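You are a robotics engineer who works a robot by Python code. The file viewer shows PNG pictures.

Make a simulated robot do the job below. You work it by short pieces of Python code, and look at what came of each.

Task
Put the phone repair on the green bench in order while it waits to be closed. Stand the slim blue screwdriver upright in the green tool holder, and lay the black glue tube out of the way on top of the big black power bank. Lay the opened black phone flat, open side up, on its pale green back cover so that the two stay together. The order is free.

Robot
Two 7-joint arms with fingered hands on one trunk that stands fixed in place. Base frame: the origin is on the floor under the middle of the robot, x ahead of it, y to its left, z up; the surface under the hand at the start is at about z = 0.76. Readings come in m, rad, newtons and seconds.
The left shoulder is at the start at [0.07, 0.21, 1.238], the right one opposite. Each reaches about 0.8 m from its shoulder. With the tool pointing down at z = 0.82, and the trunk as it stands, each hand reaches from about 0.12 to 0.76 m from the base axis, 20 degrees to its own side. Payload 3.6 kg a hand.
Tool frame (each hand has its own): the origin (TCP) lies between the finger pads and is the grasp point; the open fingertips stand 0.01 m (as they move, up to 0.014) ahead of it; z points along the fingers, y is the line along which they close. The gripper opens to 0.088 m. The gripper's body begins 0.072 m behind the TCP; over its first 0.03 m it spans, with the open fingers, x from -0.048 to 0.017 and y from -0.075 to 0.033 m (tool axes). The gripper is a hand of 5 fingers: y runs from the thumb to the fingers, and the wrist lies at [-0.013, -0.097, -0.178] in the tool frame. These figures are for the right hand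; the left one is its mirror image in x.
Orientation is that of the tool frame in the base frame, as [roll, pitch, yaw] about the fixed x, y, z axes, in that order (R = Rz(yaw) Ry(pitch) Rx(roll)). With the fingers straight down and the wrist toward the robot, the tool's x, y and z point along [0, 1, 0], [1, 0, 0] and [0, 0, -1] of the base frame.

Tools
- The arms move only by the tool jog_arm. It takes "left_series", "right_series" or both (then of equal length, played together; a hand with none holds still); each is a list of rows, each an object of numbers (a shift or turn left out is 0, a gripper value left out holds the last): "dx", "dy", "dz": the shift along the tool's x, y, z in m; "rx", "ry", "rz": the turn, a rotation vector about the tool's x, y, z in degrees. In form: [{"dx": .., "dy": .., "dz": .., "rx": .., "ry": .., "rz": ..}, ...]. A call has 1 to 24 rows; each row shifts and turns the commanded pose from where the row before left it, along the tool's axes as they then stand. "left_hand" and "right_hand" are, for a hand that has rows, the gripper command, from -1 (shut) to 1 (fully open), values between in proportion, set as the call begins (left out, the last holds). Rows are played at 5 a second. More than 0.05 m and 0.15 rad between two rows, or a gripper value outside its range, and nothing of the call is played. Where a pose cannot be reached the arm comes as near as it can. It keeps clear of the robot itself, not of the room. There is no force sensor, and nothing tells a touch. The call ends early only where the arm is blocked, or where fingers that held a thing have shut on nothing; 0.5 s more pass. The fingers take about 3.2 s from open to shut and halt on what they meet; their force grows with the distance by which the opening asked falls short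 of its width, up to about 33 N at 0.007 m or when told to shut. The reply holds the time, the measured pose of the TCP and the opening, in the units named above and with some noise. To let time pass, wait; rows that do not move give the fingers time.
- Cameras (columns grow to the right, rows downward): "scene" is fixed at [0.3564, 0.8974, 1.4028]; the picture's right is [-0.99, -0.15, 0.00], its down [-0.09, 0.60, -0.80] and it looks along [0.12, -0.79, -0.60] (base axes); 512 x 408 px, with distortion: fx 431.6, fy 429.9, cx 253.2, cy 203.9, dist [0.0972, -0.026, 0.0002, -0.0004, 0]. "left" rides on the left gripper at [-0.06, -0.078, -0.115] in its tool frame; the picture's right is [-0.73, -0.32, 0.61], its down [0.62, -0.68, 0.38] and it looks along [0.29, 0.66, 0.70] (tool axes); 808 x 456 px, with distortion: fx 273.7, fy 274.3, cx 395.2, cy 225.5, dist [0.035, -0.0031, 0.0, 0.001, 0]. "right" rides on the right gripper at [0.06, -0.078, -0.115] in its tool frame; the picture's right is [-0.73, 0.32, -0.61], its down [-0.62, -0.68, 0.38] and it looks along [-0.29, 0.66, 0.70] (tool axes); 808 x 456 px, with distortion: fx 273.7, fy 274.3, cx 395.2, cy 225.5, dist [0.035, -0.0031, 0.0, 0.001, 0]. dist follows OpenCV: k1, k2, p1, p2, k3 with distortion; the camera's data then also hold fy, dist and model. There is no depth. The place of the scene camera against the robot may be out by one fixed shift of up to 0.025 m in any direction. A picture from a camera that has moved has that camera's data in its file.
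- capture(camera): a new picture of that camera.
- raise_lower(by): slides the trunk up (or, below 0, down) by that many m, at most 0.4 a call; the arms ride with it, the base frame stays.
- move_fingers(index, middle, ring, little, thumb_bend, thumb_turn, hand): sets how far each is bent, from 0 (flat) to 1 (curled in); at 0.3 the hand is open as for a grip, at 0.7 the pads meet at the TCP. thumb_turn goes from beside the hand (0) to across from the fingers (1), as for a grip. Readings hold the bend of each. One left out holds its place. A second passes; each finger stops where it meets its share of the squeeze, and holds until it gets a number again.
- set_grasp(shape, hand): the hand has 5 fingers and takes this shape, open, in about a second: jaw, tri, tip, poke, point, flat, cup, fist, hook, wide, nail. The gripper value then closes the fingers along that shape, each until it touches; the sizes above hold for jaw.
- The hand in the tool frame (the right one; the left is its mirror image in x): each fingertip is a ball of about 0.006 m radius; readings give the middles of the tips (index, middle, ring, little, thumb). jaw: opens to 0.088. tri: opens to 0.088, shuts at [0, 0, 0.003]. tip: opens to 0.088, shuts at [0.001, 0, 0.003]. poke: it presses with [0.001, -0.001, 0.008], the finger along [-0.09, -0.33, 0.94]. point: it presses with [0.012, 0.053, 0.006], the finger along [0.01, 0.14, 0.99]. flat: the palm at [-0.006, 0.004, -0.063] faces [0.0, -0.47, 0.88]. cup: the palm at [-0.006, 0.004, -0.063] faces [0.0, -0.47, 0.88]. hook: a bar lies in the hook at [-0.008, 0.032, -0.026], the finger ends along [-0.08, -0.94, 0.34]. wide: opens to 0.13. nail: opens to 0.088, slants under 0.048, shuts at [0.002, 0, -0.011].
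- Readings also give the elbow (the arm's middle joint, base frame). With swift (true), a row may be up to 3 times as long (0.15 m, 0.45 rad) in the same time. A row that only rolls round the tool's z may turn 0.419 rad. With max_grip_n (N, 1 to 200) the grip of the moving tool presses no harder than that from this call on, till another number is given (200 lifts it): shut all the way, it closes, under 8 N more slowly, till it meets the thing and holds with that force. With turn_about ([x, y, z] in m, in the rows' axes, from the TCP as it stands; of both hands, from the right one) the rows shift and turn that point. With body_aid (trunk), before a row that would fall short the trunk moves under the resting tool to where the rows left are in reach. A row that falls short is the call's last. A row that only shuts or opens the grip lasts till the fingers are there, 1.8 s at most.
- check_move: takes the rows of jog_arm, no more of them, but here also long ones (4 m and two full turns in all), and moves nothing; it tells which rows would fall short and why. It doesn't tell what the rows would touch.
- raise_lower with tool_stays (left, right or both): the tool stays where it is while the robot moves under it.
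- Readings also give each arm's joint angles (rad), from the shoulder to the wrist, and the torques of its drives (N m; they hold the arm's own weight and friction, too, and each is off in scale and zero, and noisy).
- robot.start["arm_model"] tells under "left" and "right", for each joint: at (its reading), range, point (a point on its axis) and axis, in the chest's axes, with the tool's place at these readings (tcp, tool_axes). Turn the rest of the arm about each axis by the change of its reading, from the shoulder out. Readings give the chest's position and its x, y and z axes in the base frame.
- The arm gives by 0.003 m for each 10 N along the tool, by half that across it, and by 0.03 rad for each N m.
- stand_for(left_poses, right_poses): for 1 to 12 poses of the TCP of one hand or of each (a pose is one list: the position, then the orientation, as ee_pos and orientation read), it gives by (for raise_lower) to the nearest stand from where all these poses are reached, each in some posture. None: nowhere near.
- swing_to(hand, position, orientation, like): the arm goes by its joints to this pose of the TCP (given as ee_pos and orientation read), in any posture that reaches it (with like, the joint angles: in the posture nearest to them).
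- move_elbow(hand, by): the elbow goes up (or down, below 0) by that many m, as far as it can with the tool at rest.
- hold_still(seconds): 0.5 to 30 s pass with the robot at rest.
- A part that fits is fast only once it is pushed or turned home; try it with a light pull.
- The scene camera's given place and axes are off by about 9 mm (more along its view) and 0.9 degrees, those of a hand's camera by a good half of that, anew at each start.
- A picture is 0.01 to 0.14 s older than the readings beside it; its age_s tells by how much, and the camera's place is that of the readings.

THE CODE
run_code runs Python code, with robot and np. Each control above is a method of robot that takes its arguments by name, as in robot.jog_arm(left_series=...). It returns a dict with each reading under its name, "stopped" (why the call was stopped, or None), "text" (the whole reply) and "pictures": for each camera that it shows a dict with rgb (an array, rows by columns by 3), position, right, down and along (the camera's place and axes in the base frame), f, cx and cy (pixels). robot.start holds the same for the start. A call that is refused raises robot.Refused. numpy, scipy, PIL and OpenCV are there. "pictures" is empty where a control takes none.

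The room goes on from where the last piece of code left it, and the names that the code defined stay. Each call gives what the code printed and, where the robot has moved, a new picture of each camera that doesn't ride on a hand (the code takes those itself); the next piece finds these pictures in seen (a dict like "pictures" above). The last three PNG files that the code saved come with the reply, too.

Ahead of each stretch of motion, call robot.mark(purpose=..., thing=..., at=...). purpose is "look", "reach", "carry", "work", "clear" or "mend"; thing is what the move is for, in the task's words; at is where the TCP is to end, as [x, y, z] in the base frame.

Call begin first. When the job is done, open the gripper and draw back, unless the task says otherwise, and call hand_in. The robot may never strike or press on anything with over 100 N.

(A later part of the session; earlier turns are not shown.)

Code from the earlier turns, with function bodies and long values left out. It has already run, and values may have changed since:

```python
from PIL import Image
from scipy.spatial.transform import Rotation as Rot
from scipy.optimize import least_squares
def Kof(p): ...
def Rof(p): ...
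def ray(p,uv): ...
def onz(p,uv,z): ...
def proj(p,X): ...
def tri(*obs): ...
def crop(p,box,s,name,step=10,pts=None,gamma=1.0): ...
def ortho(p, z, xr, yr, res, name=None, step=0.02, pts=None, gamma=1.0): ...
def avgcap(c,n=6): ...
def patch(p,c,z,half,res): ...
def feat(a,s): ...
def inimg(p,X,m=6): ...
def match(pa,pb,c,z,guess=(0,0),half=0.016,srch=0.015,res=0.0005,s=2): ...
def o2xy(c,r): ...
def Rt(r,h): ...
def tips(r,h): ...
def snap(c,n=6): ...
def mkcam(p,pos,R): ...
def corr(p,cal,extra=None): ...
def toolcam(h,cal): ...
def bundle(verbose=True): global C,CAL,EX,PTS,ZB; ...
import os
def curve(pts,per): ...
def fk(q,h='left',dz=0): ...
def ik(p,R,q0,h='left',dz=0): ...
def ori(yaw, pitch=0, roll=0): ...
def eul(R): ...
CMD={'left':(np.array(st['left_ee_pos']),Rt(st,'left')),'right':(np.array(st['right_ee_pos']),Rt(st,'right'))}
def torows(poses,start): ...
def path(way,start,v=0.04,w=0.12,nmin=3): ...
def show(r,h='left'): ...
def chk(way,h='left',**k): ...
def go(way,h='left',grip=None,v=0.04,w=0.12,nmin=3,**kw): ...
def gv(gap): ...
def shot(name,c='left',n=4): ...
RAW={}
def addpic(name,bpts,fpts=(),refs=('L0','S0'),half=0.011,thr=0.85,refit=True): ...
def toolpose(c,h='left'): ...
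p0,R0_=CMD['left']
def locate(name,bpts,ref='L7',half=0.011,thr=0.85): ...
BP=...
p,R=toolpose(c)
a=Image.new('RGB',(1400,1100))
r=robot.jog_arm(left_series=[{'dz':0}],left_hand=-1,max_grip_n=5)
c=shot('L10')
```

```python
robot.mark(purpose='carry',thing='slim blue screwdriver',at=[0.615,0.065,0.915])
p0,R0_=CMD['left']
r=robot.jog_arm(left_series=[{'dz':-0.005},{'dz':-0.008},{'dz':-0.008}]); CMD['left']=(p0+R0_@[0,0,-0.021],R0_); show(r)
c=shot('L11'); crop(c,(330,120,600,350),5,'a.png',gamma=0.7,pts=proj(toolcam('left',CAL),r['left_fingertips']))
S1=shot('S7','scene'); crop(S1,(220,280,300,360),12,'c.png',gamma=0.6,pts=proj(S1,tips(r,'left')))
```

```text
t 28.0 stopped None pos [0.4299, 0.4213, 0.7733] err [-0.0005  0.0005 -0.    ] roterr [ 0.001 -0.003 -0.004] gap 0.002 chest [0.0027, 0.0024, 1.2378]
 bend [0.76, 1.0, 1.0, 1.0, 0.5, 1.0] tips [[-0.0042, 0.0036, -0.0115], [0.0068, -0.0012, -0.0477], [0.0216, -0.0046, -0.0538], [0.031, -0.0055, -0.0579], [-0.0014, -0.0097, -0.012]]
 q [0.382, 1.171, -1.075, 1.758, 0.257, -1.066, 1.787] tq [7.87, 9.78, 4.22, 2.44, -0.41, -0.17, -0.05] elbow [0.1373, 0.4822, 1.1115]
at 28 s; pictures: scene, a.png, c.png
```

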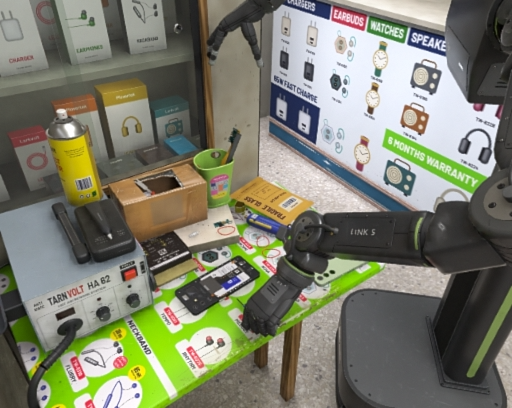

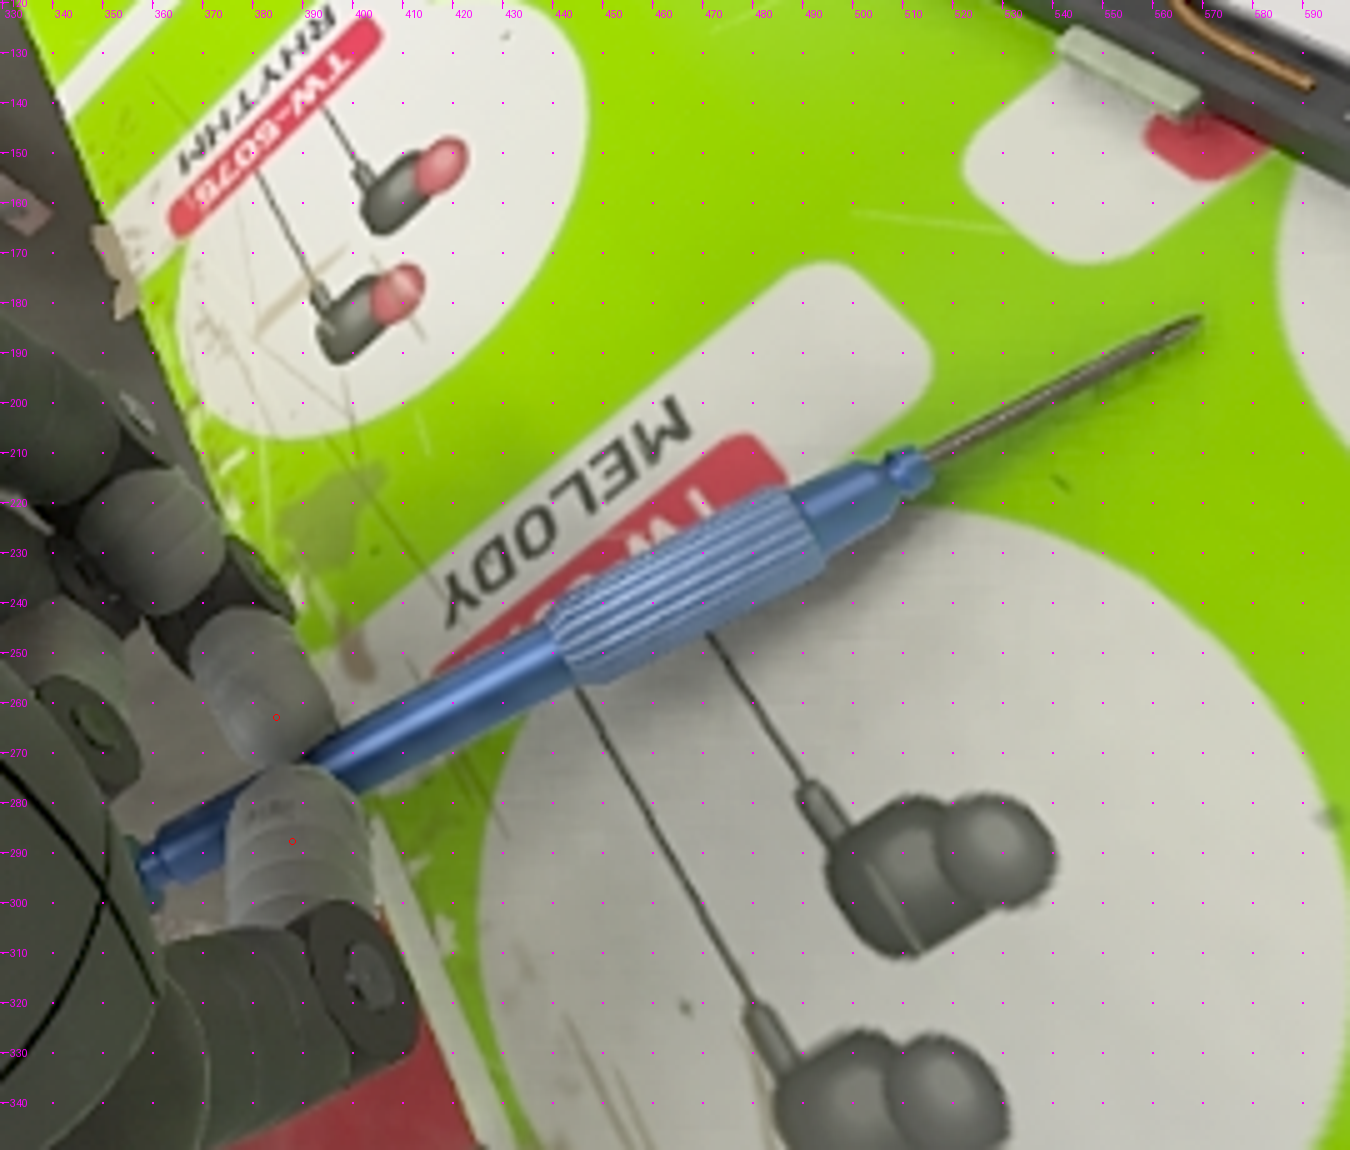

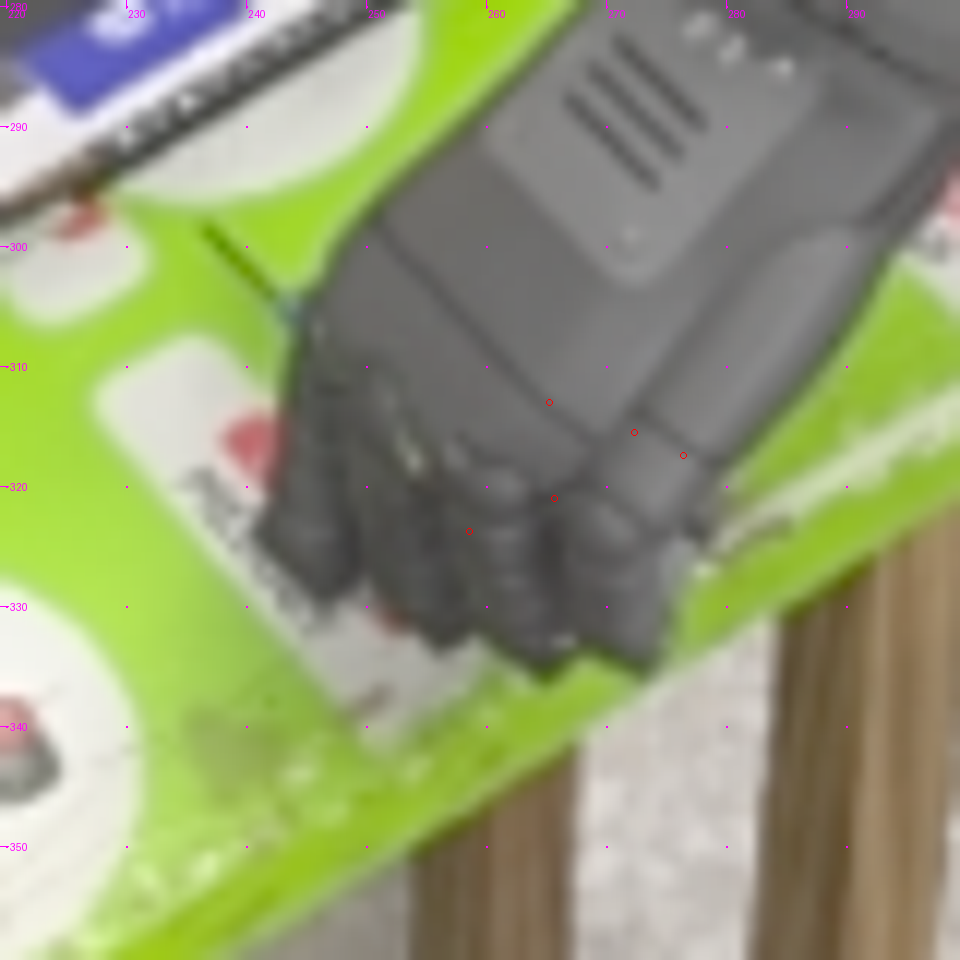

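```python
c=locate('L11',BP); p,R=toolpose(c); print(p)
T,e=tri((c,(569.5,183.2)),(S1,(236.2,298.2))); print('tip',T,e,R.T@(T-p))
N,e=tri((c,(511,213.3)),(S1,(244,305.5))); print('neck',N,e,R.T@(N-p))
tc=toolcam('left',CAL)
def sdfit(tip,neck,k2,groove,x0=None):
    # points along the axis from the tip
    ds=np.array([0,0.0277,0.0635,0.1115]); U=np.array([tip,neck,k2,groove],float)
    def f(x):
        dd=np.array([1,x[3],x[4]]);dd/=np.linalg.norm(dd); Pp=x[:3]+np.outer(ds,dd)
        g=x[:3]+dd*0.0925
        return np.r_[(proj(tc,Pp)-U).ravel()/0.7,(g[1]+0.003)/0.001]
    s=least_squares(f,[-0.094,0,-0.005,0,0]); x=s.x; dd=np.array([1,x[3],x[4]]);dd/=np.linalg.norm(dd)
    print('tip',x[:3],'dir',dd,'at pinch',x[:3]+dd*0.0925,s.fun.round(1)); return x[:3],dd
sdfit((548.3,136.5),(492,185),(431,238.5),(363,297))
sdfit((569.5,183.2),(511,213.3),(443,248.5),(360,292.7))
a=Image.new('RGB',(1600,1000))
for i,n in enumerate(['L10','L11']):
    crop(RAW[n],(345,225,425,325),10,'t.png',gamma=0.55); a.paste(Image.open('t.png'),(800*i,0))
os.remove('t.png');a.save('a.png')
```

```text
locate 9 [-0.0007 -0.0006  0.0001 -0.0004  0.0008  0.0004] 0.73
[0.4293 0.4202 0.7732]
tip [0.489  0.3498 0.7599] [0.0, 0.0] [-0.0921 -0.007   0.0131]
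neck [0.4708 0.3698 0.7662] [0.0006, 0.0006] [-0.0651 -0.006   0.0069]
tip [-0.0945  0.002  -0.0111] dir [ 0.9989 -0.0413  0.0239] at pinch [-0.0021 -0.0019 -0.0089] [ 0.1 -0.   0.1  0.1 -0.2 -0.4 -0.   0.6  1.1]
tip [-0.0926 -0.0057  0.0153] dir [ 0.9692  0.0377 -0.2434] at pinch [-0.003  -0.0022 -0.0072] [-0.3 -0.1  0.6 -0.2  0.   0.5 -0.3 -0.   0.8]
at 28 s; pictures: a.png
```

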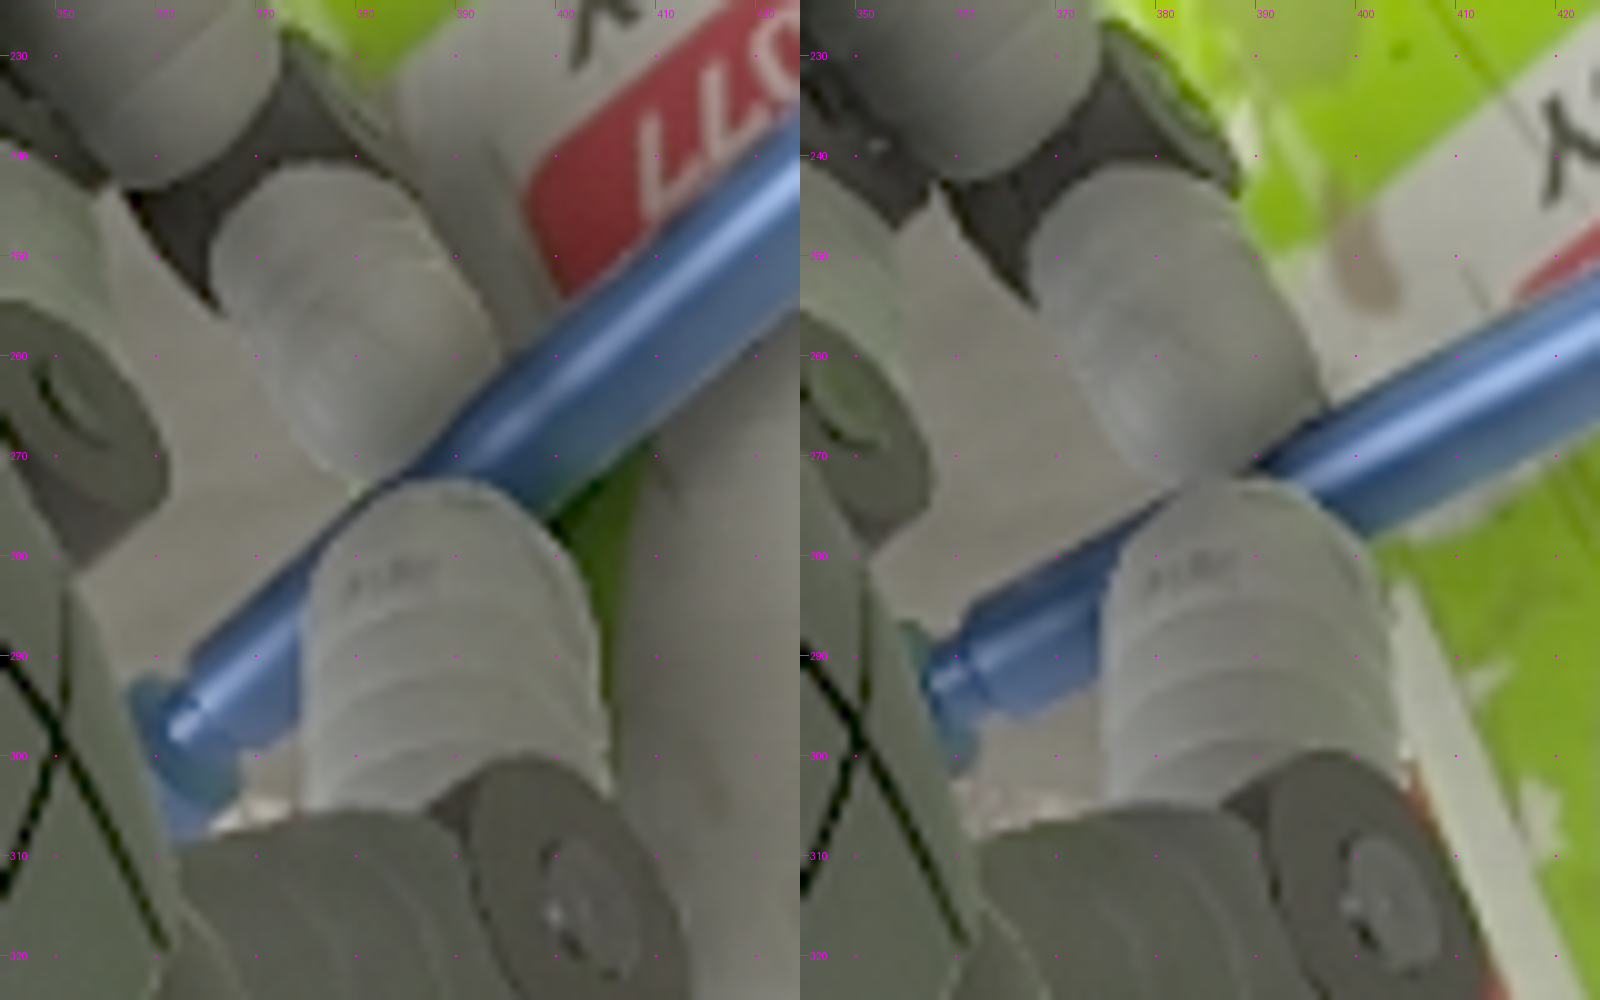

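```python
p0,R0_=CMD['left']
tg=p0+R0_@[0.0095,0,0]; tg[2]=0.7549
robot.mark(purpose='mend',thing='slim blue screwdriver',at=[float(x) for x in tg])
r=go([(tg,R0_)],v=0.009)
c=shot('L12'); c=locate('L12',BP); p,R=toolpose(c); print(p)
crop(c,(330,120,600,350),5,'a.png',gamma=0.7,pts=proj(toolcam('left',CAL),r['left_fingertips']))
S1=shot('S8','scene'); crop(S1,(220,280,300,360),12,'c.png',gamma=0.6,pts=proj(S1,tips(r,'left')))
```

```text
t 29.0 stopped None pos [0.4231, 0.4275, 0.7556] err [-0.0006  0.      0.0007] roterr [-0.    -0.004 -0.004] gap 0.002 chest [0.0027, 0.0024, 1.2378]
 bend [0.76, 1.0, 1.0, 1.0, 0.5, 1.0] tips [[-0.0032, 0.0051, -0.0108], [0.0068, -0.0012, -0.0477], [0.0216, -0.0046, -0.0538], [0.031, -0.0055, -0.0579], [-0.0014, -0.0097, -0.012]]
 q [0.351, 1.157, -1.08, 1.709, 0.223, -1.018, 1.812] tq [6.47, 8.98, 3.76, 1.82, -0.52, -0.13, 0.03] elbow [0.1332, 0.48, 1.1066]
locate 7 [ 0.     -0.0007  0.0004  0.0001  0.0003  0.0003] 1.02
[0.4223 0.4273 0.7554]
at 29 s; pictures: scene, a.png, c.png
```

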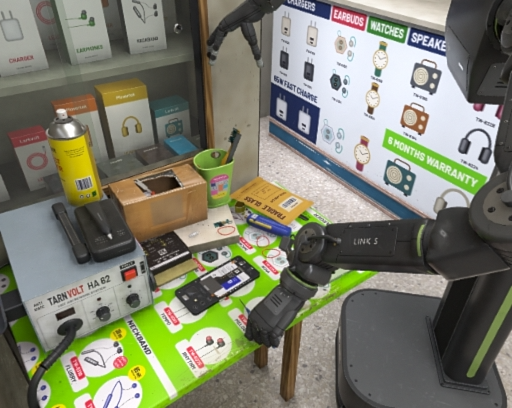

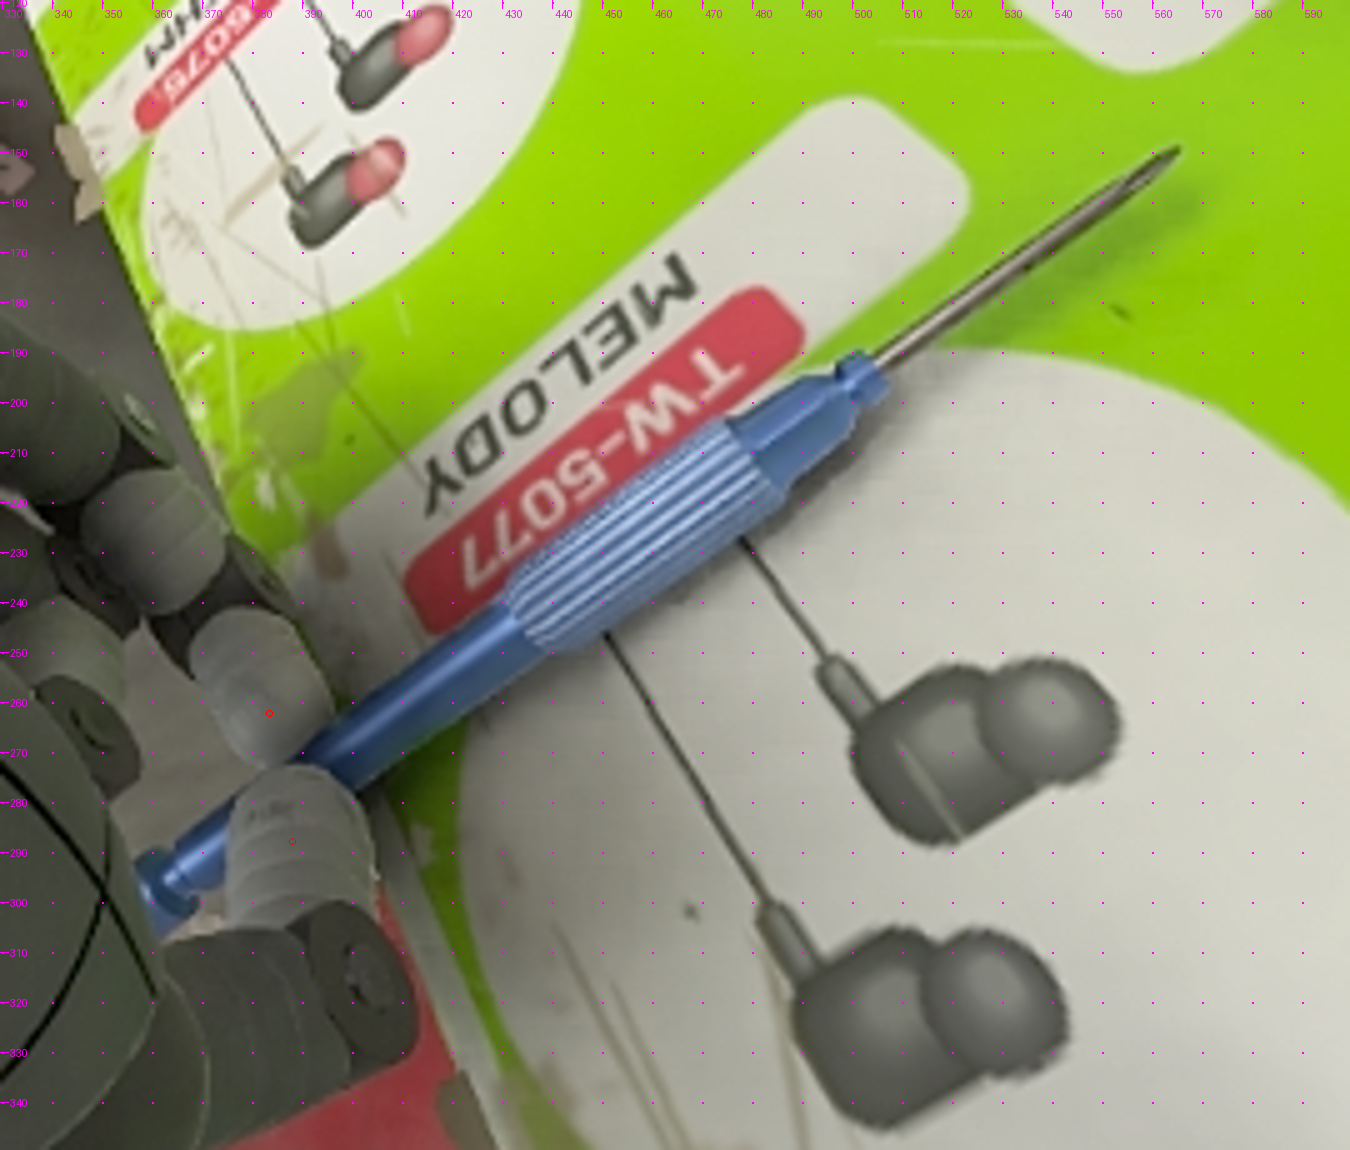

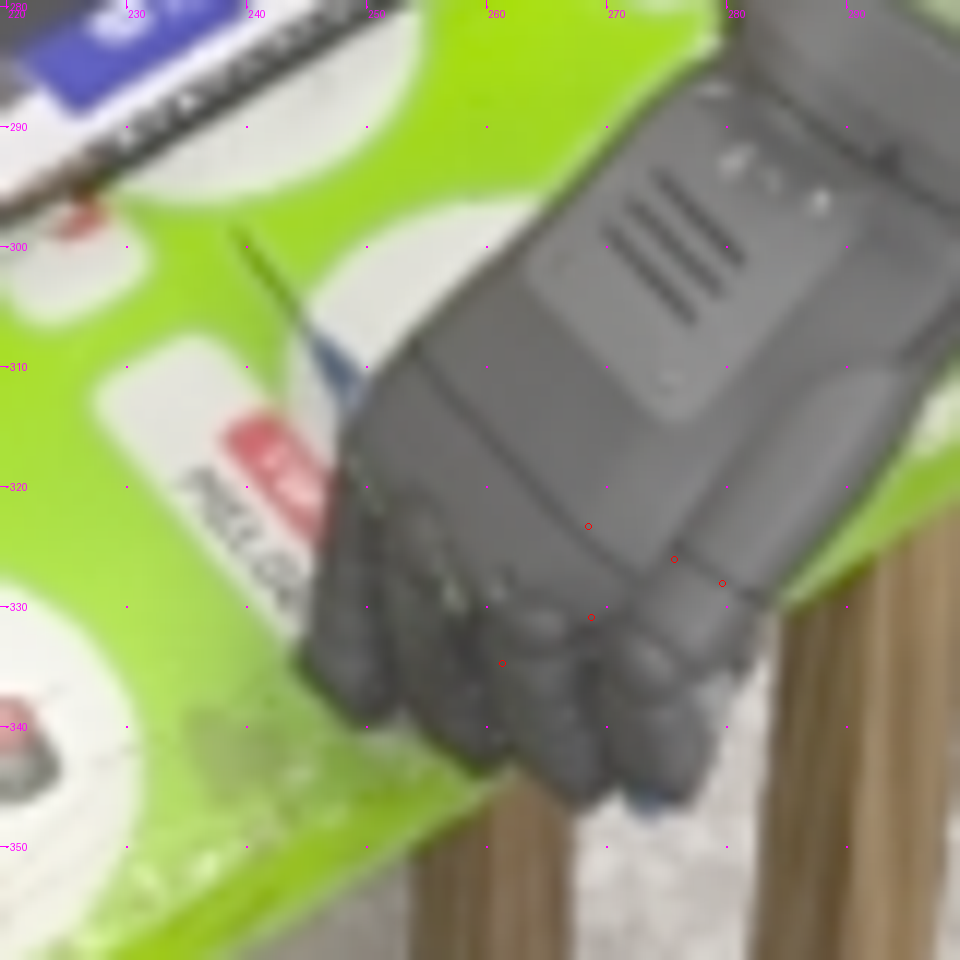

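```python
T,e=tri((c,(565.3,149)),(S1,(238.8,298.3))); print('tip',T,e,R.T@(T-p))
sdfit((565.3,149),(502,194.5),(434,243.5),(363.3,295.7))
r=robot.jog_arm(left_series=[{'dz':0}],left_hand=gv(0.02)); show(r)
c=shot('L13')
crop(c,(330,120,600,350),5,'a.png',gamma=0.7,pts=proj(toolcam('left',CAL),r['left_fingertips']))
```

```text
tip [0.4829 0.3549 0.7665] [0.0001, 0.0001] [-0.0942 -0.0077 -0.0111]
tip [-0.0947 -0.0069 -0.0101] dir [0.9988 0.0469 0.0163] at pinch [-0.0023 -0.0026 -0.0086] [ 0.2 -0.3 -0.6  0.5  0.9 -0.1 -0.4  0.1  0.4]
t 30.5 stopped None pos [0.423, 0.4276, 0.7555] err [-0.0007  0.0001  0.0006] roterr [-0.    -0.004 -0.004] gap 0.0205 chest [0.0027, 0.0024, 1.2378]
 bend [0.71, 0.93, 0.96, 0.97, 0.5, 1.0] tips [[-0.0016, 0.0162, -0.0115], [0.007, -0.0042, -0.04], [0.0214, -0.0052, -0.0484], [0.0296, -0.0074, -0.0526], [-0.003, -0.0165, -0.0125]]
 q [0.351, 1.157, -1.08, 1.709, 0.223, -1.018, 1.812] tq [7.37, 9.55, 4.12, 2.24, -0.45, -0.12, 0.0] elbow [0.1332, 0.48, 1.1066]
at 31 s; pictures: scene, a.png
```

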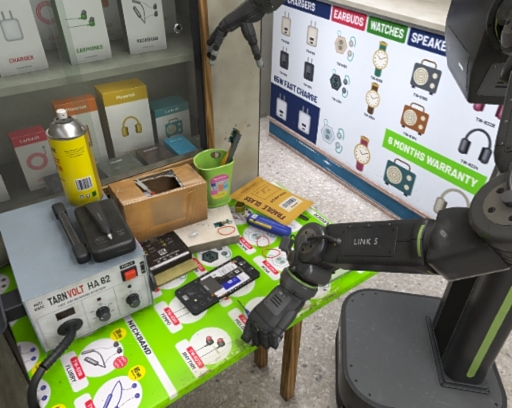

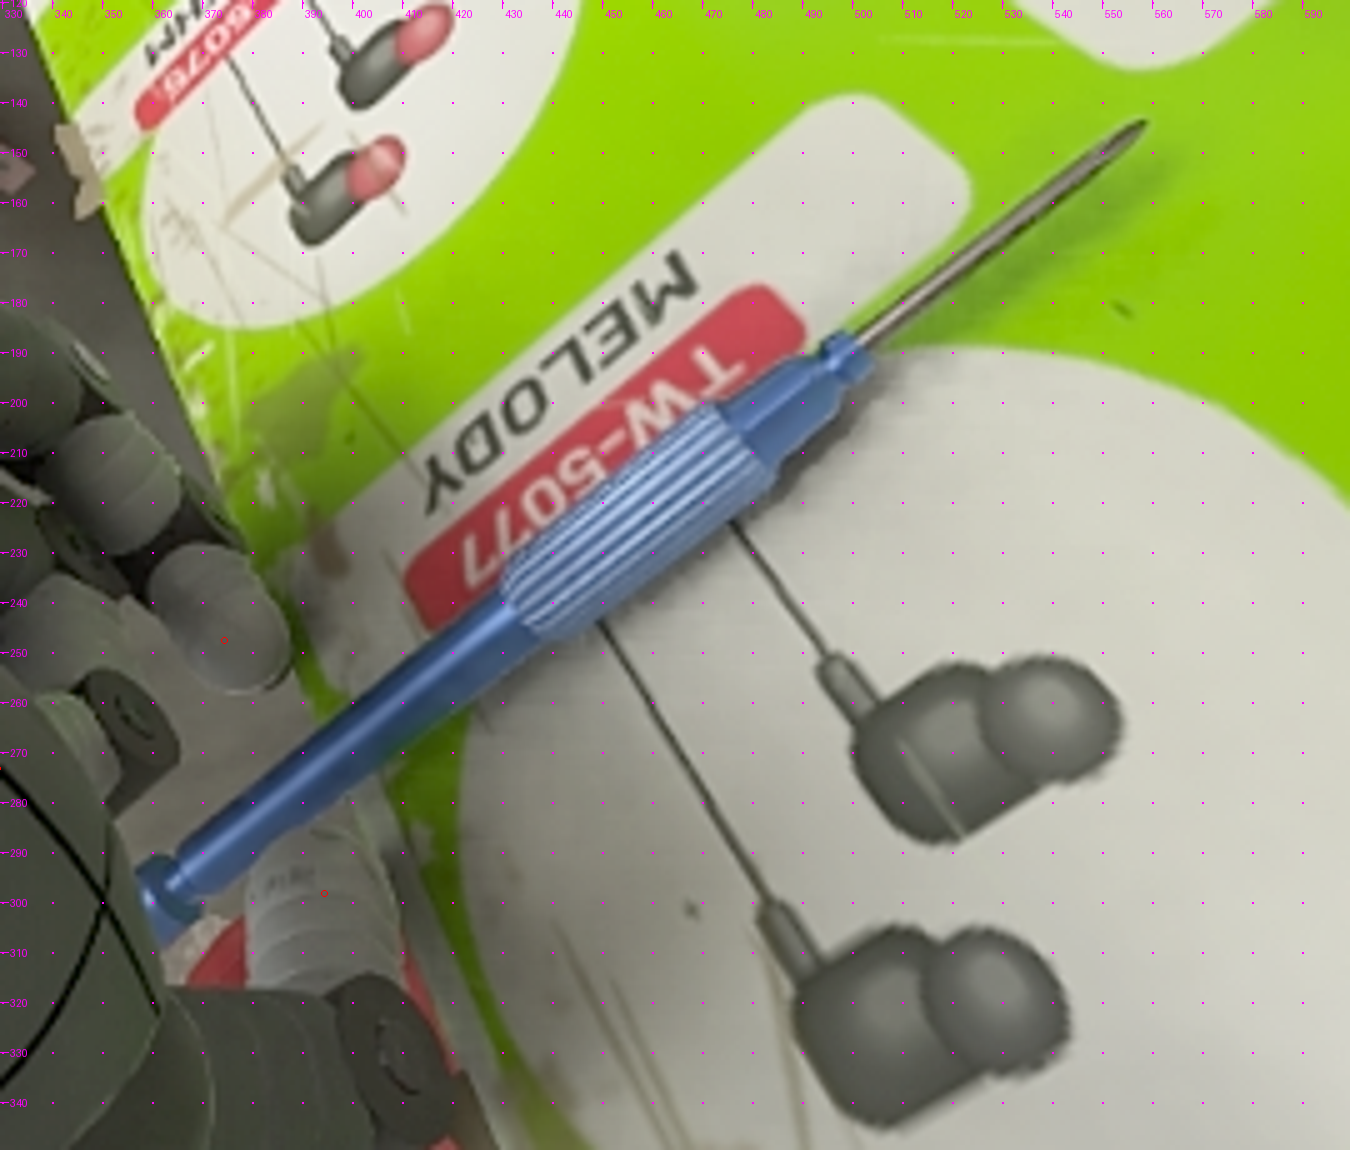

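```python
p0,R0_=CMD['left']
tg=p0+R0_@[0.008,-0.002,0]; tg[2]=0.783
r=go([(tg,R0_)],v=0.015)
r=robot.set_grasp(shape='tri',hand='left'); show(r)
c13=locate('L13',BP)
c=shot('L14'); c=locate('L14',BP); p,R=toolpose(c); print(p)
crop(c,(380,170,600,330),6,'a.png',gamma=0.7)
S1=shot('S9','scene'); crop(S1,(220,280,300,360),12,'c.png',gamma=0.6,pts=proj(S1,tips(r,'left')))
```

```text
t 31.9 stopped None pos [0.4163, 0.4311, 0.7849] err [-0.0003 -0.0007  0.0019] roterr [-0.002 -0.003 -0.004] gap 0.0205 chest [0.0027, 0.0025, 1.2378]
 bend [0.71, 0.93, 0.95, 0.96, 0.5, 1.0] tips [[-0.0016, 0.0162, -0.0115], [0.007, -0.0042, -0.04], [0.0209, -0.0056, -0.0465], [0.031, -0.007, -0.0523], [-0.003, -0.0165, -0.0125]]
 q [0.346, 1.243, -1.059, 1.817, 0.267, -1.051, 1.81] tq [6.48, 10.41, 4.2, 1.88, -0.5, -0.05, 0.0] elbow [0.129, 0.492, 1.1302]
t 32.8 stopped None pos [0.4162, 0.4314, 0.7847] err [-0.0004 -0.0004  0.0017] roterr [-0.    -0.004 -0.004] gap 0.0787 chest [0.0027, 0.0025, 1.2378]
 bend [0.33, 0.33, 0.95, 0.96, 0.37, 0.98] tips [[-0.0068, 0.0469, 0.0033], [0.008, 0.047, 0.0037], [0.0209, -0.0056, -0.0465], [0.031, -0.007, -0.0523], [-0.0007, -0.0491, 0.0005]]
 q [0.346, 1.243, -1.059, 1.817, 0.267, -1.049, 1.81] tq [6.87, 9.83, 4.1, 2.17, -0.47, -0.11, 0.01] elbow [0.129, 0.492, 1.1302]
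locate 7 [ 0.0001 -0.0007  0.0005 -0.      0.0005  0.0008] 1.37
locate 8 [-0.0003 -0.0007  0.0003 -0.0002  0.0008  0.0006] 0.56
[0.4147 0.4318 0.7842]
at 33 s; pictures: scene, a.png, c.png
```

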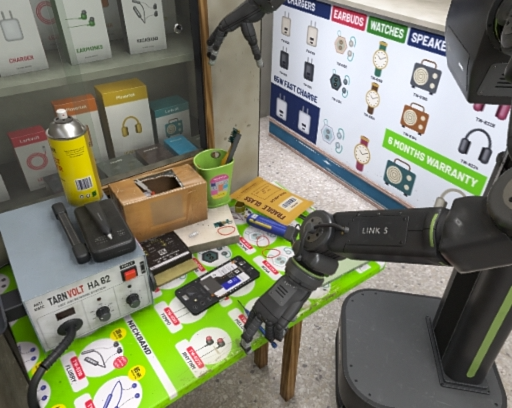

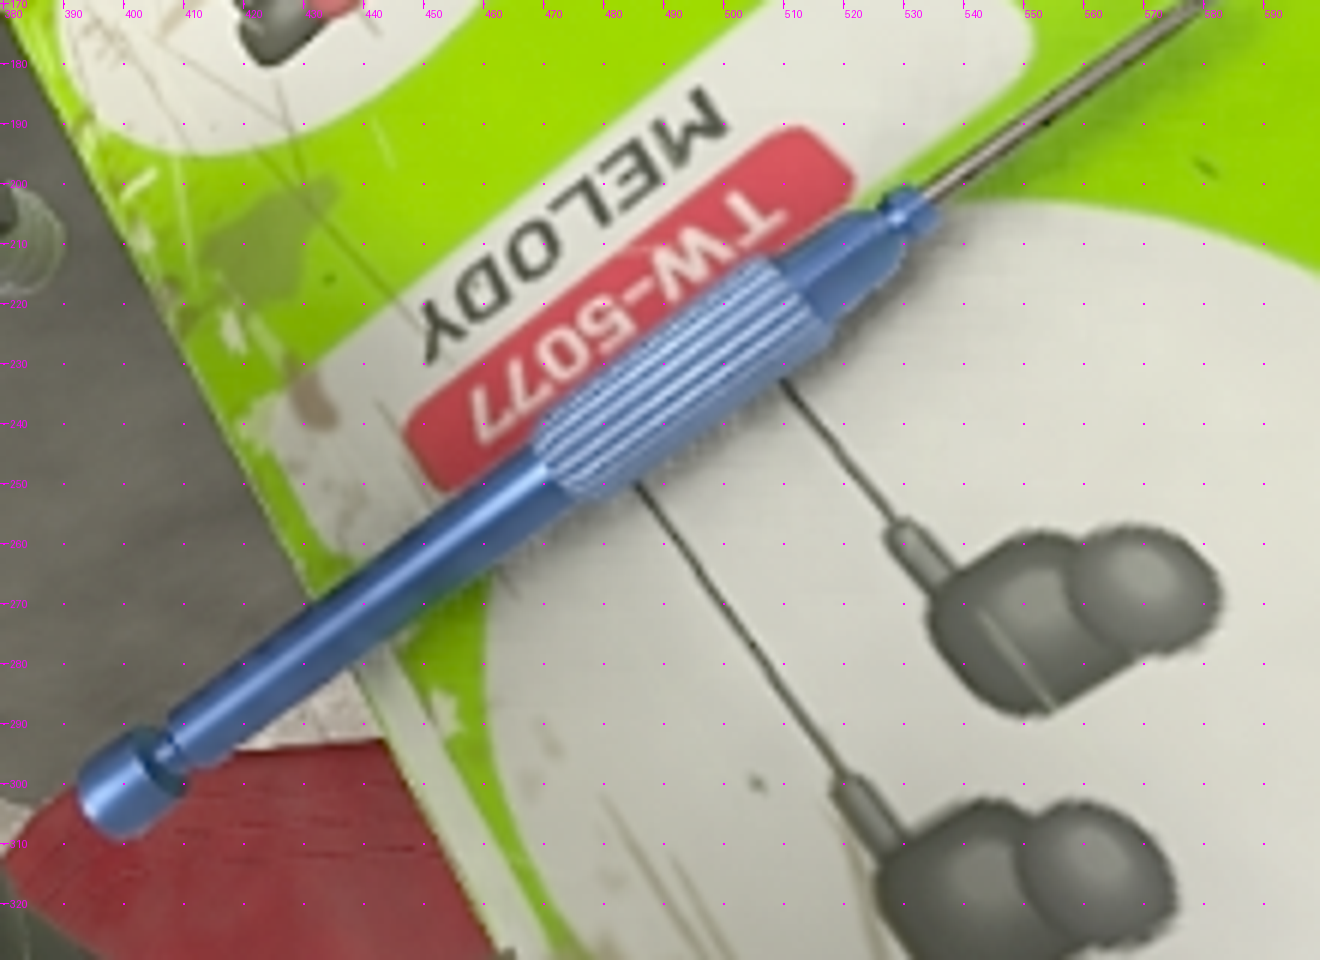

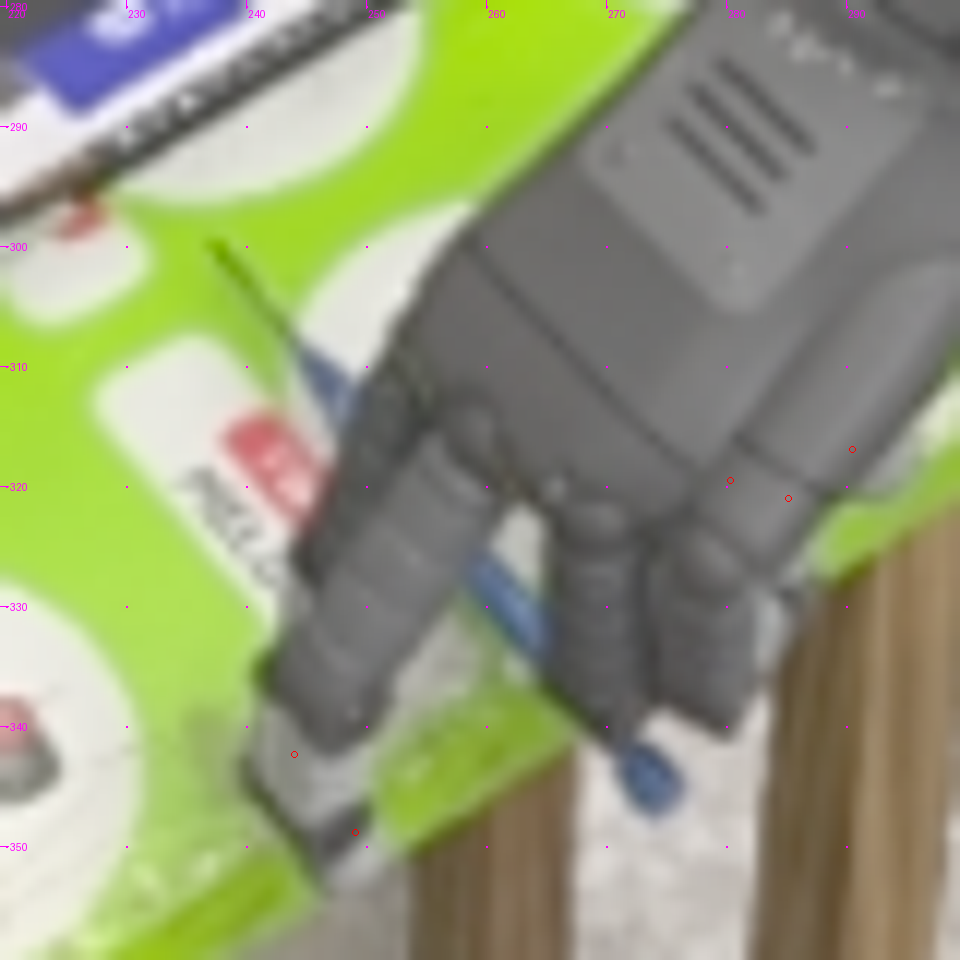

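```python
T,e=tri((c13,(558.7,143.6)),(S1,(237.2,299.3))); print('tip',T,e,R.T@(T-p))
N,e=tri((c13,(498.5,191)),(c,(530.7,204.5)),(S1,(245.3,309))); print('neck',N,e,R.T@(N-p))
Gv,e=tri((c13,(363.7,297.5)),(c,(406,295.7))); print('groove',Gv,e,R.T@(Gv-p))
B,e=tri((c,(401.3,299.7)),(S1,(273.5,344.3))); print('cap',B,e,R.T@(B-p),np.linalg.norm(B-T))
for uv in [(396,202),(428,262),(445,295),(461,325)]: print('edge',R.T@(onz(c,uv,ZB)-p))
for z in (0.7615,0.762,0.7625): print(z,[R.T@(onz(c,uv,z)-p) for uv in [(406,295.7),(411,292.3),(430,277.3)]])
print(p,CMD['left'][0],Rot.from_matrix(CMD['left'][1].T@R).as_rotvec(degrees=True))
```

```text
tip [0.4857 0.3575 0.7664] [0.0002, 0.0002] [-0.1027 -0.0019  0.0177]
neck [0.4667 0.3772 0.7656] [0.0001, 0.0002, 0.0002] [-0.0754 -0.0015  0.0184]
groove [0.4087 0.438  0.7628] [0.0003, 0.0003] [0.0087 0.0001 0.0214]
cap [0.406  0.4413 0.7621] [0.0, 0.0] [0.0129 0.0004 0.0221] 0.11566022549414753
edge [-0.0113  0.0707  0.0248]
edge [-0.0123  0.0118  0.0247]
edge [-0.0123 -0.0117  0.0247]
edge [-0.0126 -0.0295  0.0247]
0.7615 [array([0.0092, 0.001 , 0.0227]), array([0.0053, 0.0009, 0.0227]), array([-0.0098,  0.0014,  0.0226])]
0.762 [array([0.009 , 0.0007, 0.0222]), array([0.005 , 0.0006, 0.0222]), array([-0.01  ,  0.0011,  0.0221])]
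0.7625 [array([0.0087, 0.0004, 0.0217]), array([0.0048, 0.0003, 0.0217]), array([-0.0102,  0.0008,  0.0216])]
[0.4147 0.4318 0.7842] [0.4166 0.4318 0.783 ] [-0.0544  0.0479  0.1498]
at 33 s; pictures: none, as the robot has not moved
```

```python
p0,R0_=CMD['left']
tg=p0+R0_@[0.0003,0.0007,0.0183]
robot.mark(purpose='reach',thing='slim blue screwdriver',at=[float(x) for x in tg])
r=go([(tg,R0_)],grip=gv(0.022),v=0.003)
c=shot('L15'); c=locate('L15',BP); p,R=toolpose(c); print(p,[R.T@(X-p) for X in (T,N,Gv,B)])
crop(c,(330,150,600,350),5,'a.png',gamma=0.7,pts=np.vstack([proj(toolcam('left',CAL),r['left_fingertips']),proj(c,[T,N,Gv,B])]))
S1=shot('S10','scene'); crop(S1,(220,290,300,370),12,'c.png',gamma=0.6,pts=proj(S1,tips(r,'left')))
```

```text
t 35.2 stopped None pos [0.4157, 0.433, 0.7664] err [-0.0012  0.0005  0.0017] roterr [-0.    -0.004 -0.004] gap 0.0218 chest [0.0024, 0.0025, 1.2378]
 bend [0.6, 0.6, 0.95, 0.96, 0.6, 1.0] tips [[-0.0067, 0.0163, 0.0025], [0.0079, 0.0169, 0.003], [0.0208, -0.0065, -0.0468], [0.031, -0.007, -0.0523], [-0.0003, -0.018, 0.0016]]
 q [0.33, 1.201, -1.065, 1.756, 0.232, -1.021, 1.819] tq [6.37, 8.9, 4.01, 2.2, -0.44, 0.06, 0.03] elbow [0.1284, 0.4879, 1.1147]
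locate 7 [ 0.     -0.0025 -0.0002 -0.0004  0.0005  0.0001] 1.13
[0.4149 0.4324 0.7658] [array([-0.103 , -0.0023, -0.0006]), array([-0.0757, -0.002 ,  0.0002]), array([ 0.0084, -0.0004,  0.0031]), array([ 0.0126, -0.0001,  0.0038])]
at 35 s; pictures: scene, a.png, c.png
```

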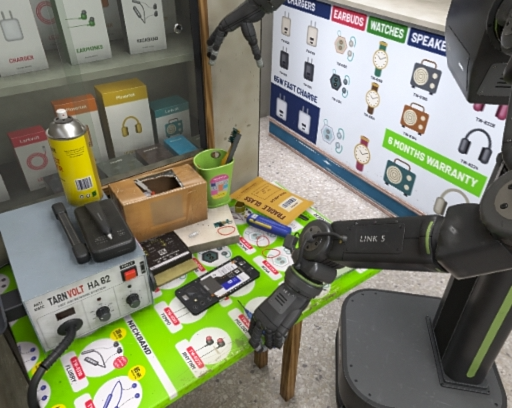

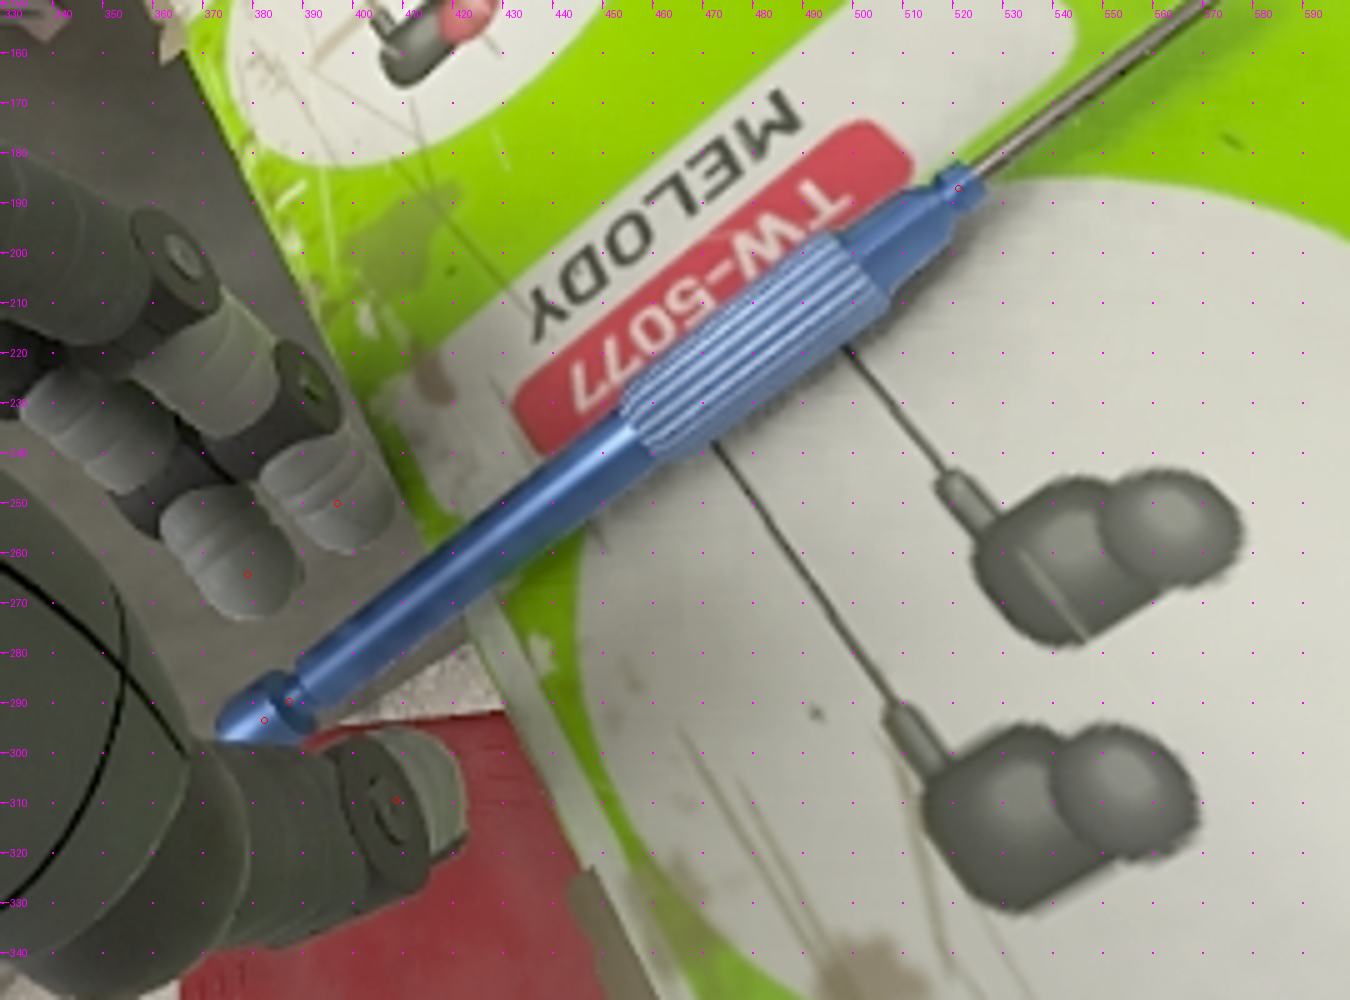

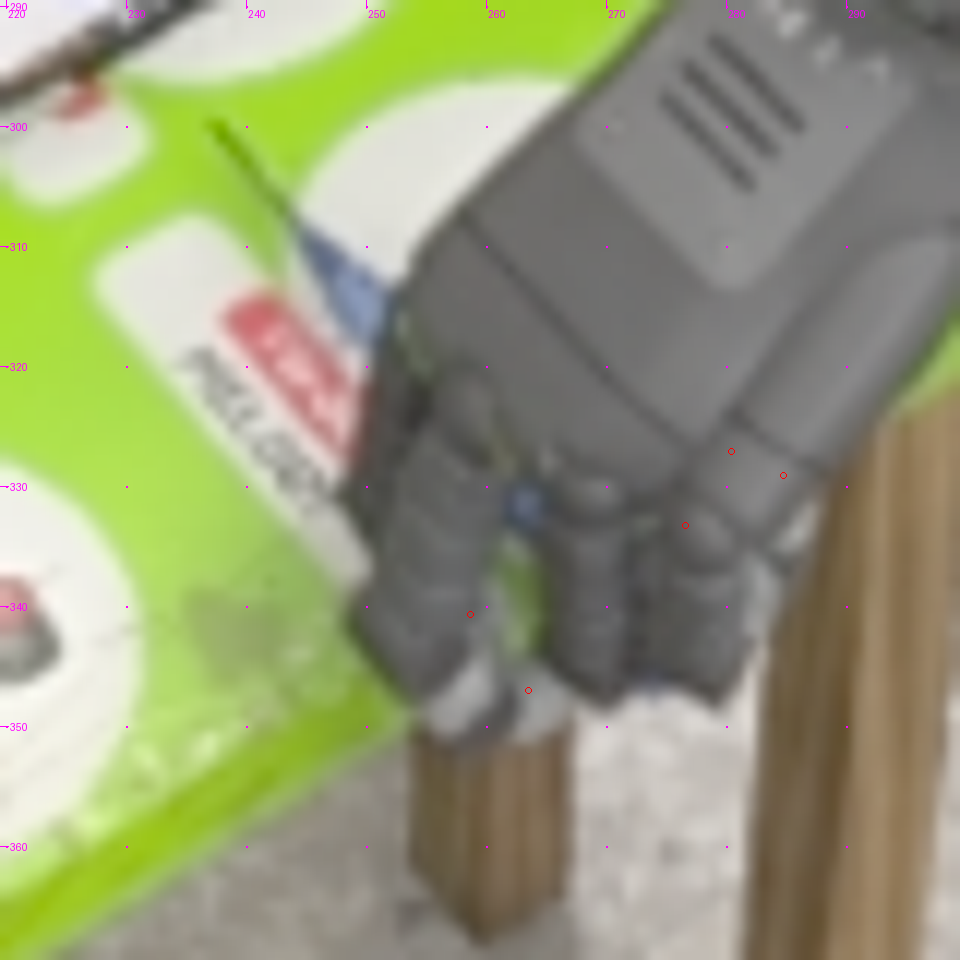

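```python
r=robot.jog_arm(left_series=[{'dz':0}],left_hand=-1,max_grip_n=7); show(r)
c=shot('L16')
crop(c,(330,120,620,350),5,'a.png',gamma=0.7,pts=proj(toolcam('left',CAL),r['left_fingertips']))
S1=shot('S11','scene'); crop(S1,(220,290,300,370),12,'c.png',gamma=0.6,pts=proj(S1,tips(r,'left')))
```

```text
t 37.1 stopped None pos [0.4157, 0.4328, 0.7659] err [-0.0012  0.0003  0.0012] roterr [ 0.001 -0.003 -0.004] gap 0.0036 chest [0.0026, 0.0026, 1.2378]
 bend [0.7, 0.69, 0.99, 1.0, 0.68, 1.0] tips [[-0.007, 0.0067, 0.0035], [0.0074, 0.0071, 0.0032], [0.0214, -0.0058, -0.0512], [0.0301, -0.0074, -0.0553], [-0.0001, -0.0089, 0.003]]
 q [0.33, 1.201, -1.065, 1.756, 0.232, -1.021, 1.819] tq [7.12, 9.74, 4.15, 2.6, -0.46, 0.08, 0.06] elbow [0.1249, 0.487, 1.1134]
at 37 s; pictures: scene, a.png, c.png
```

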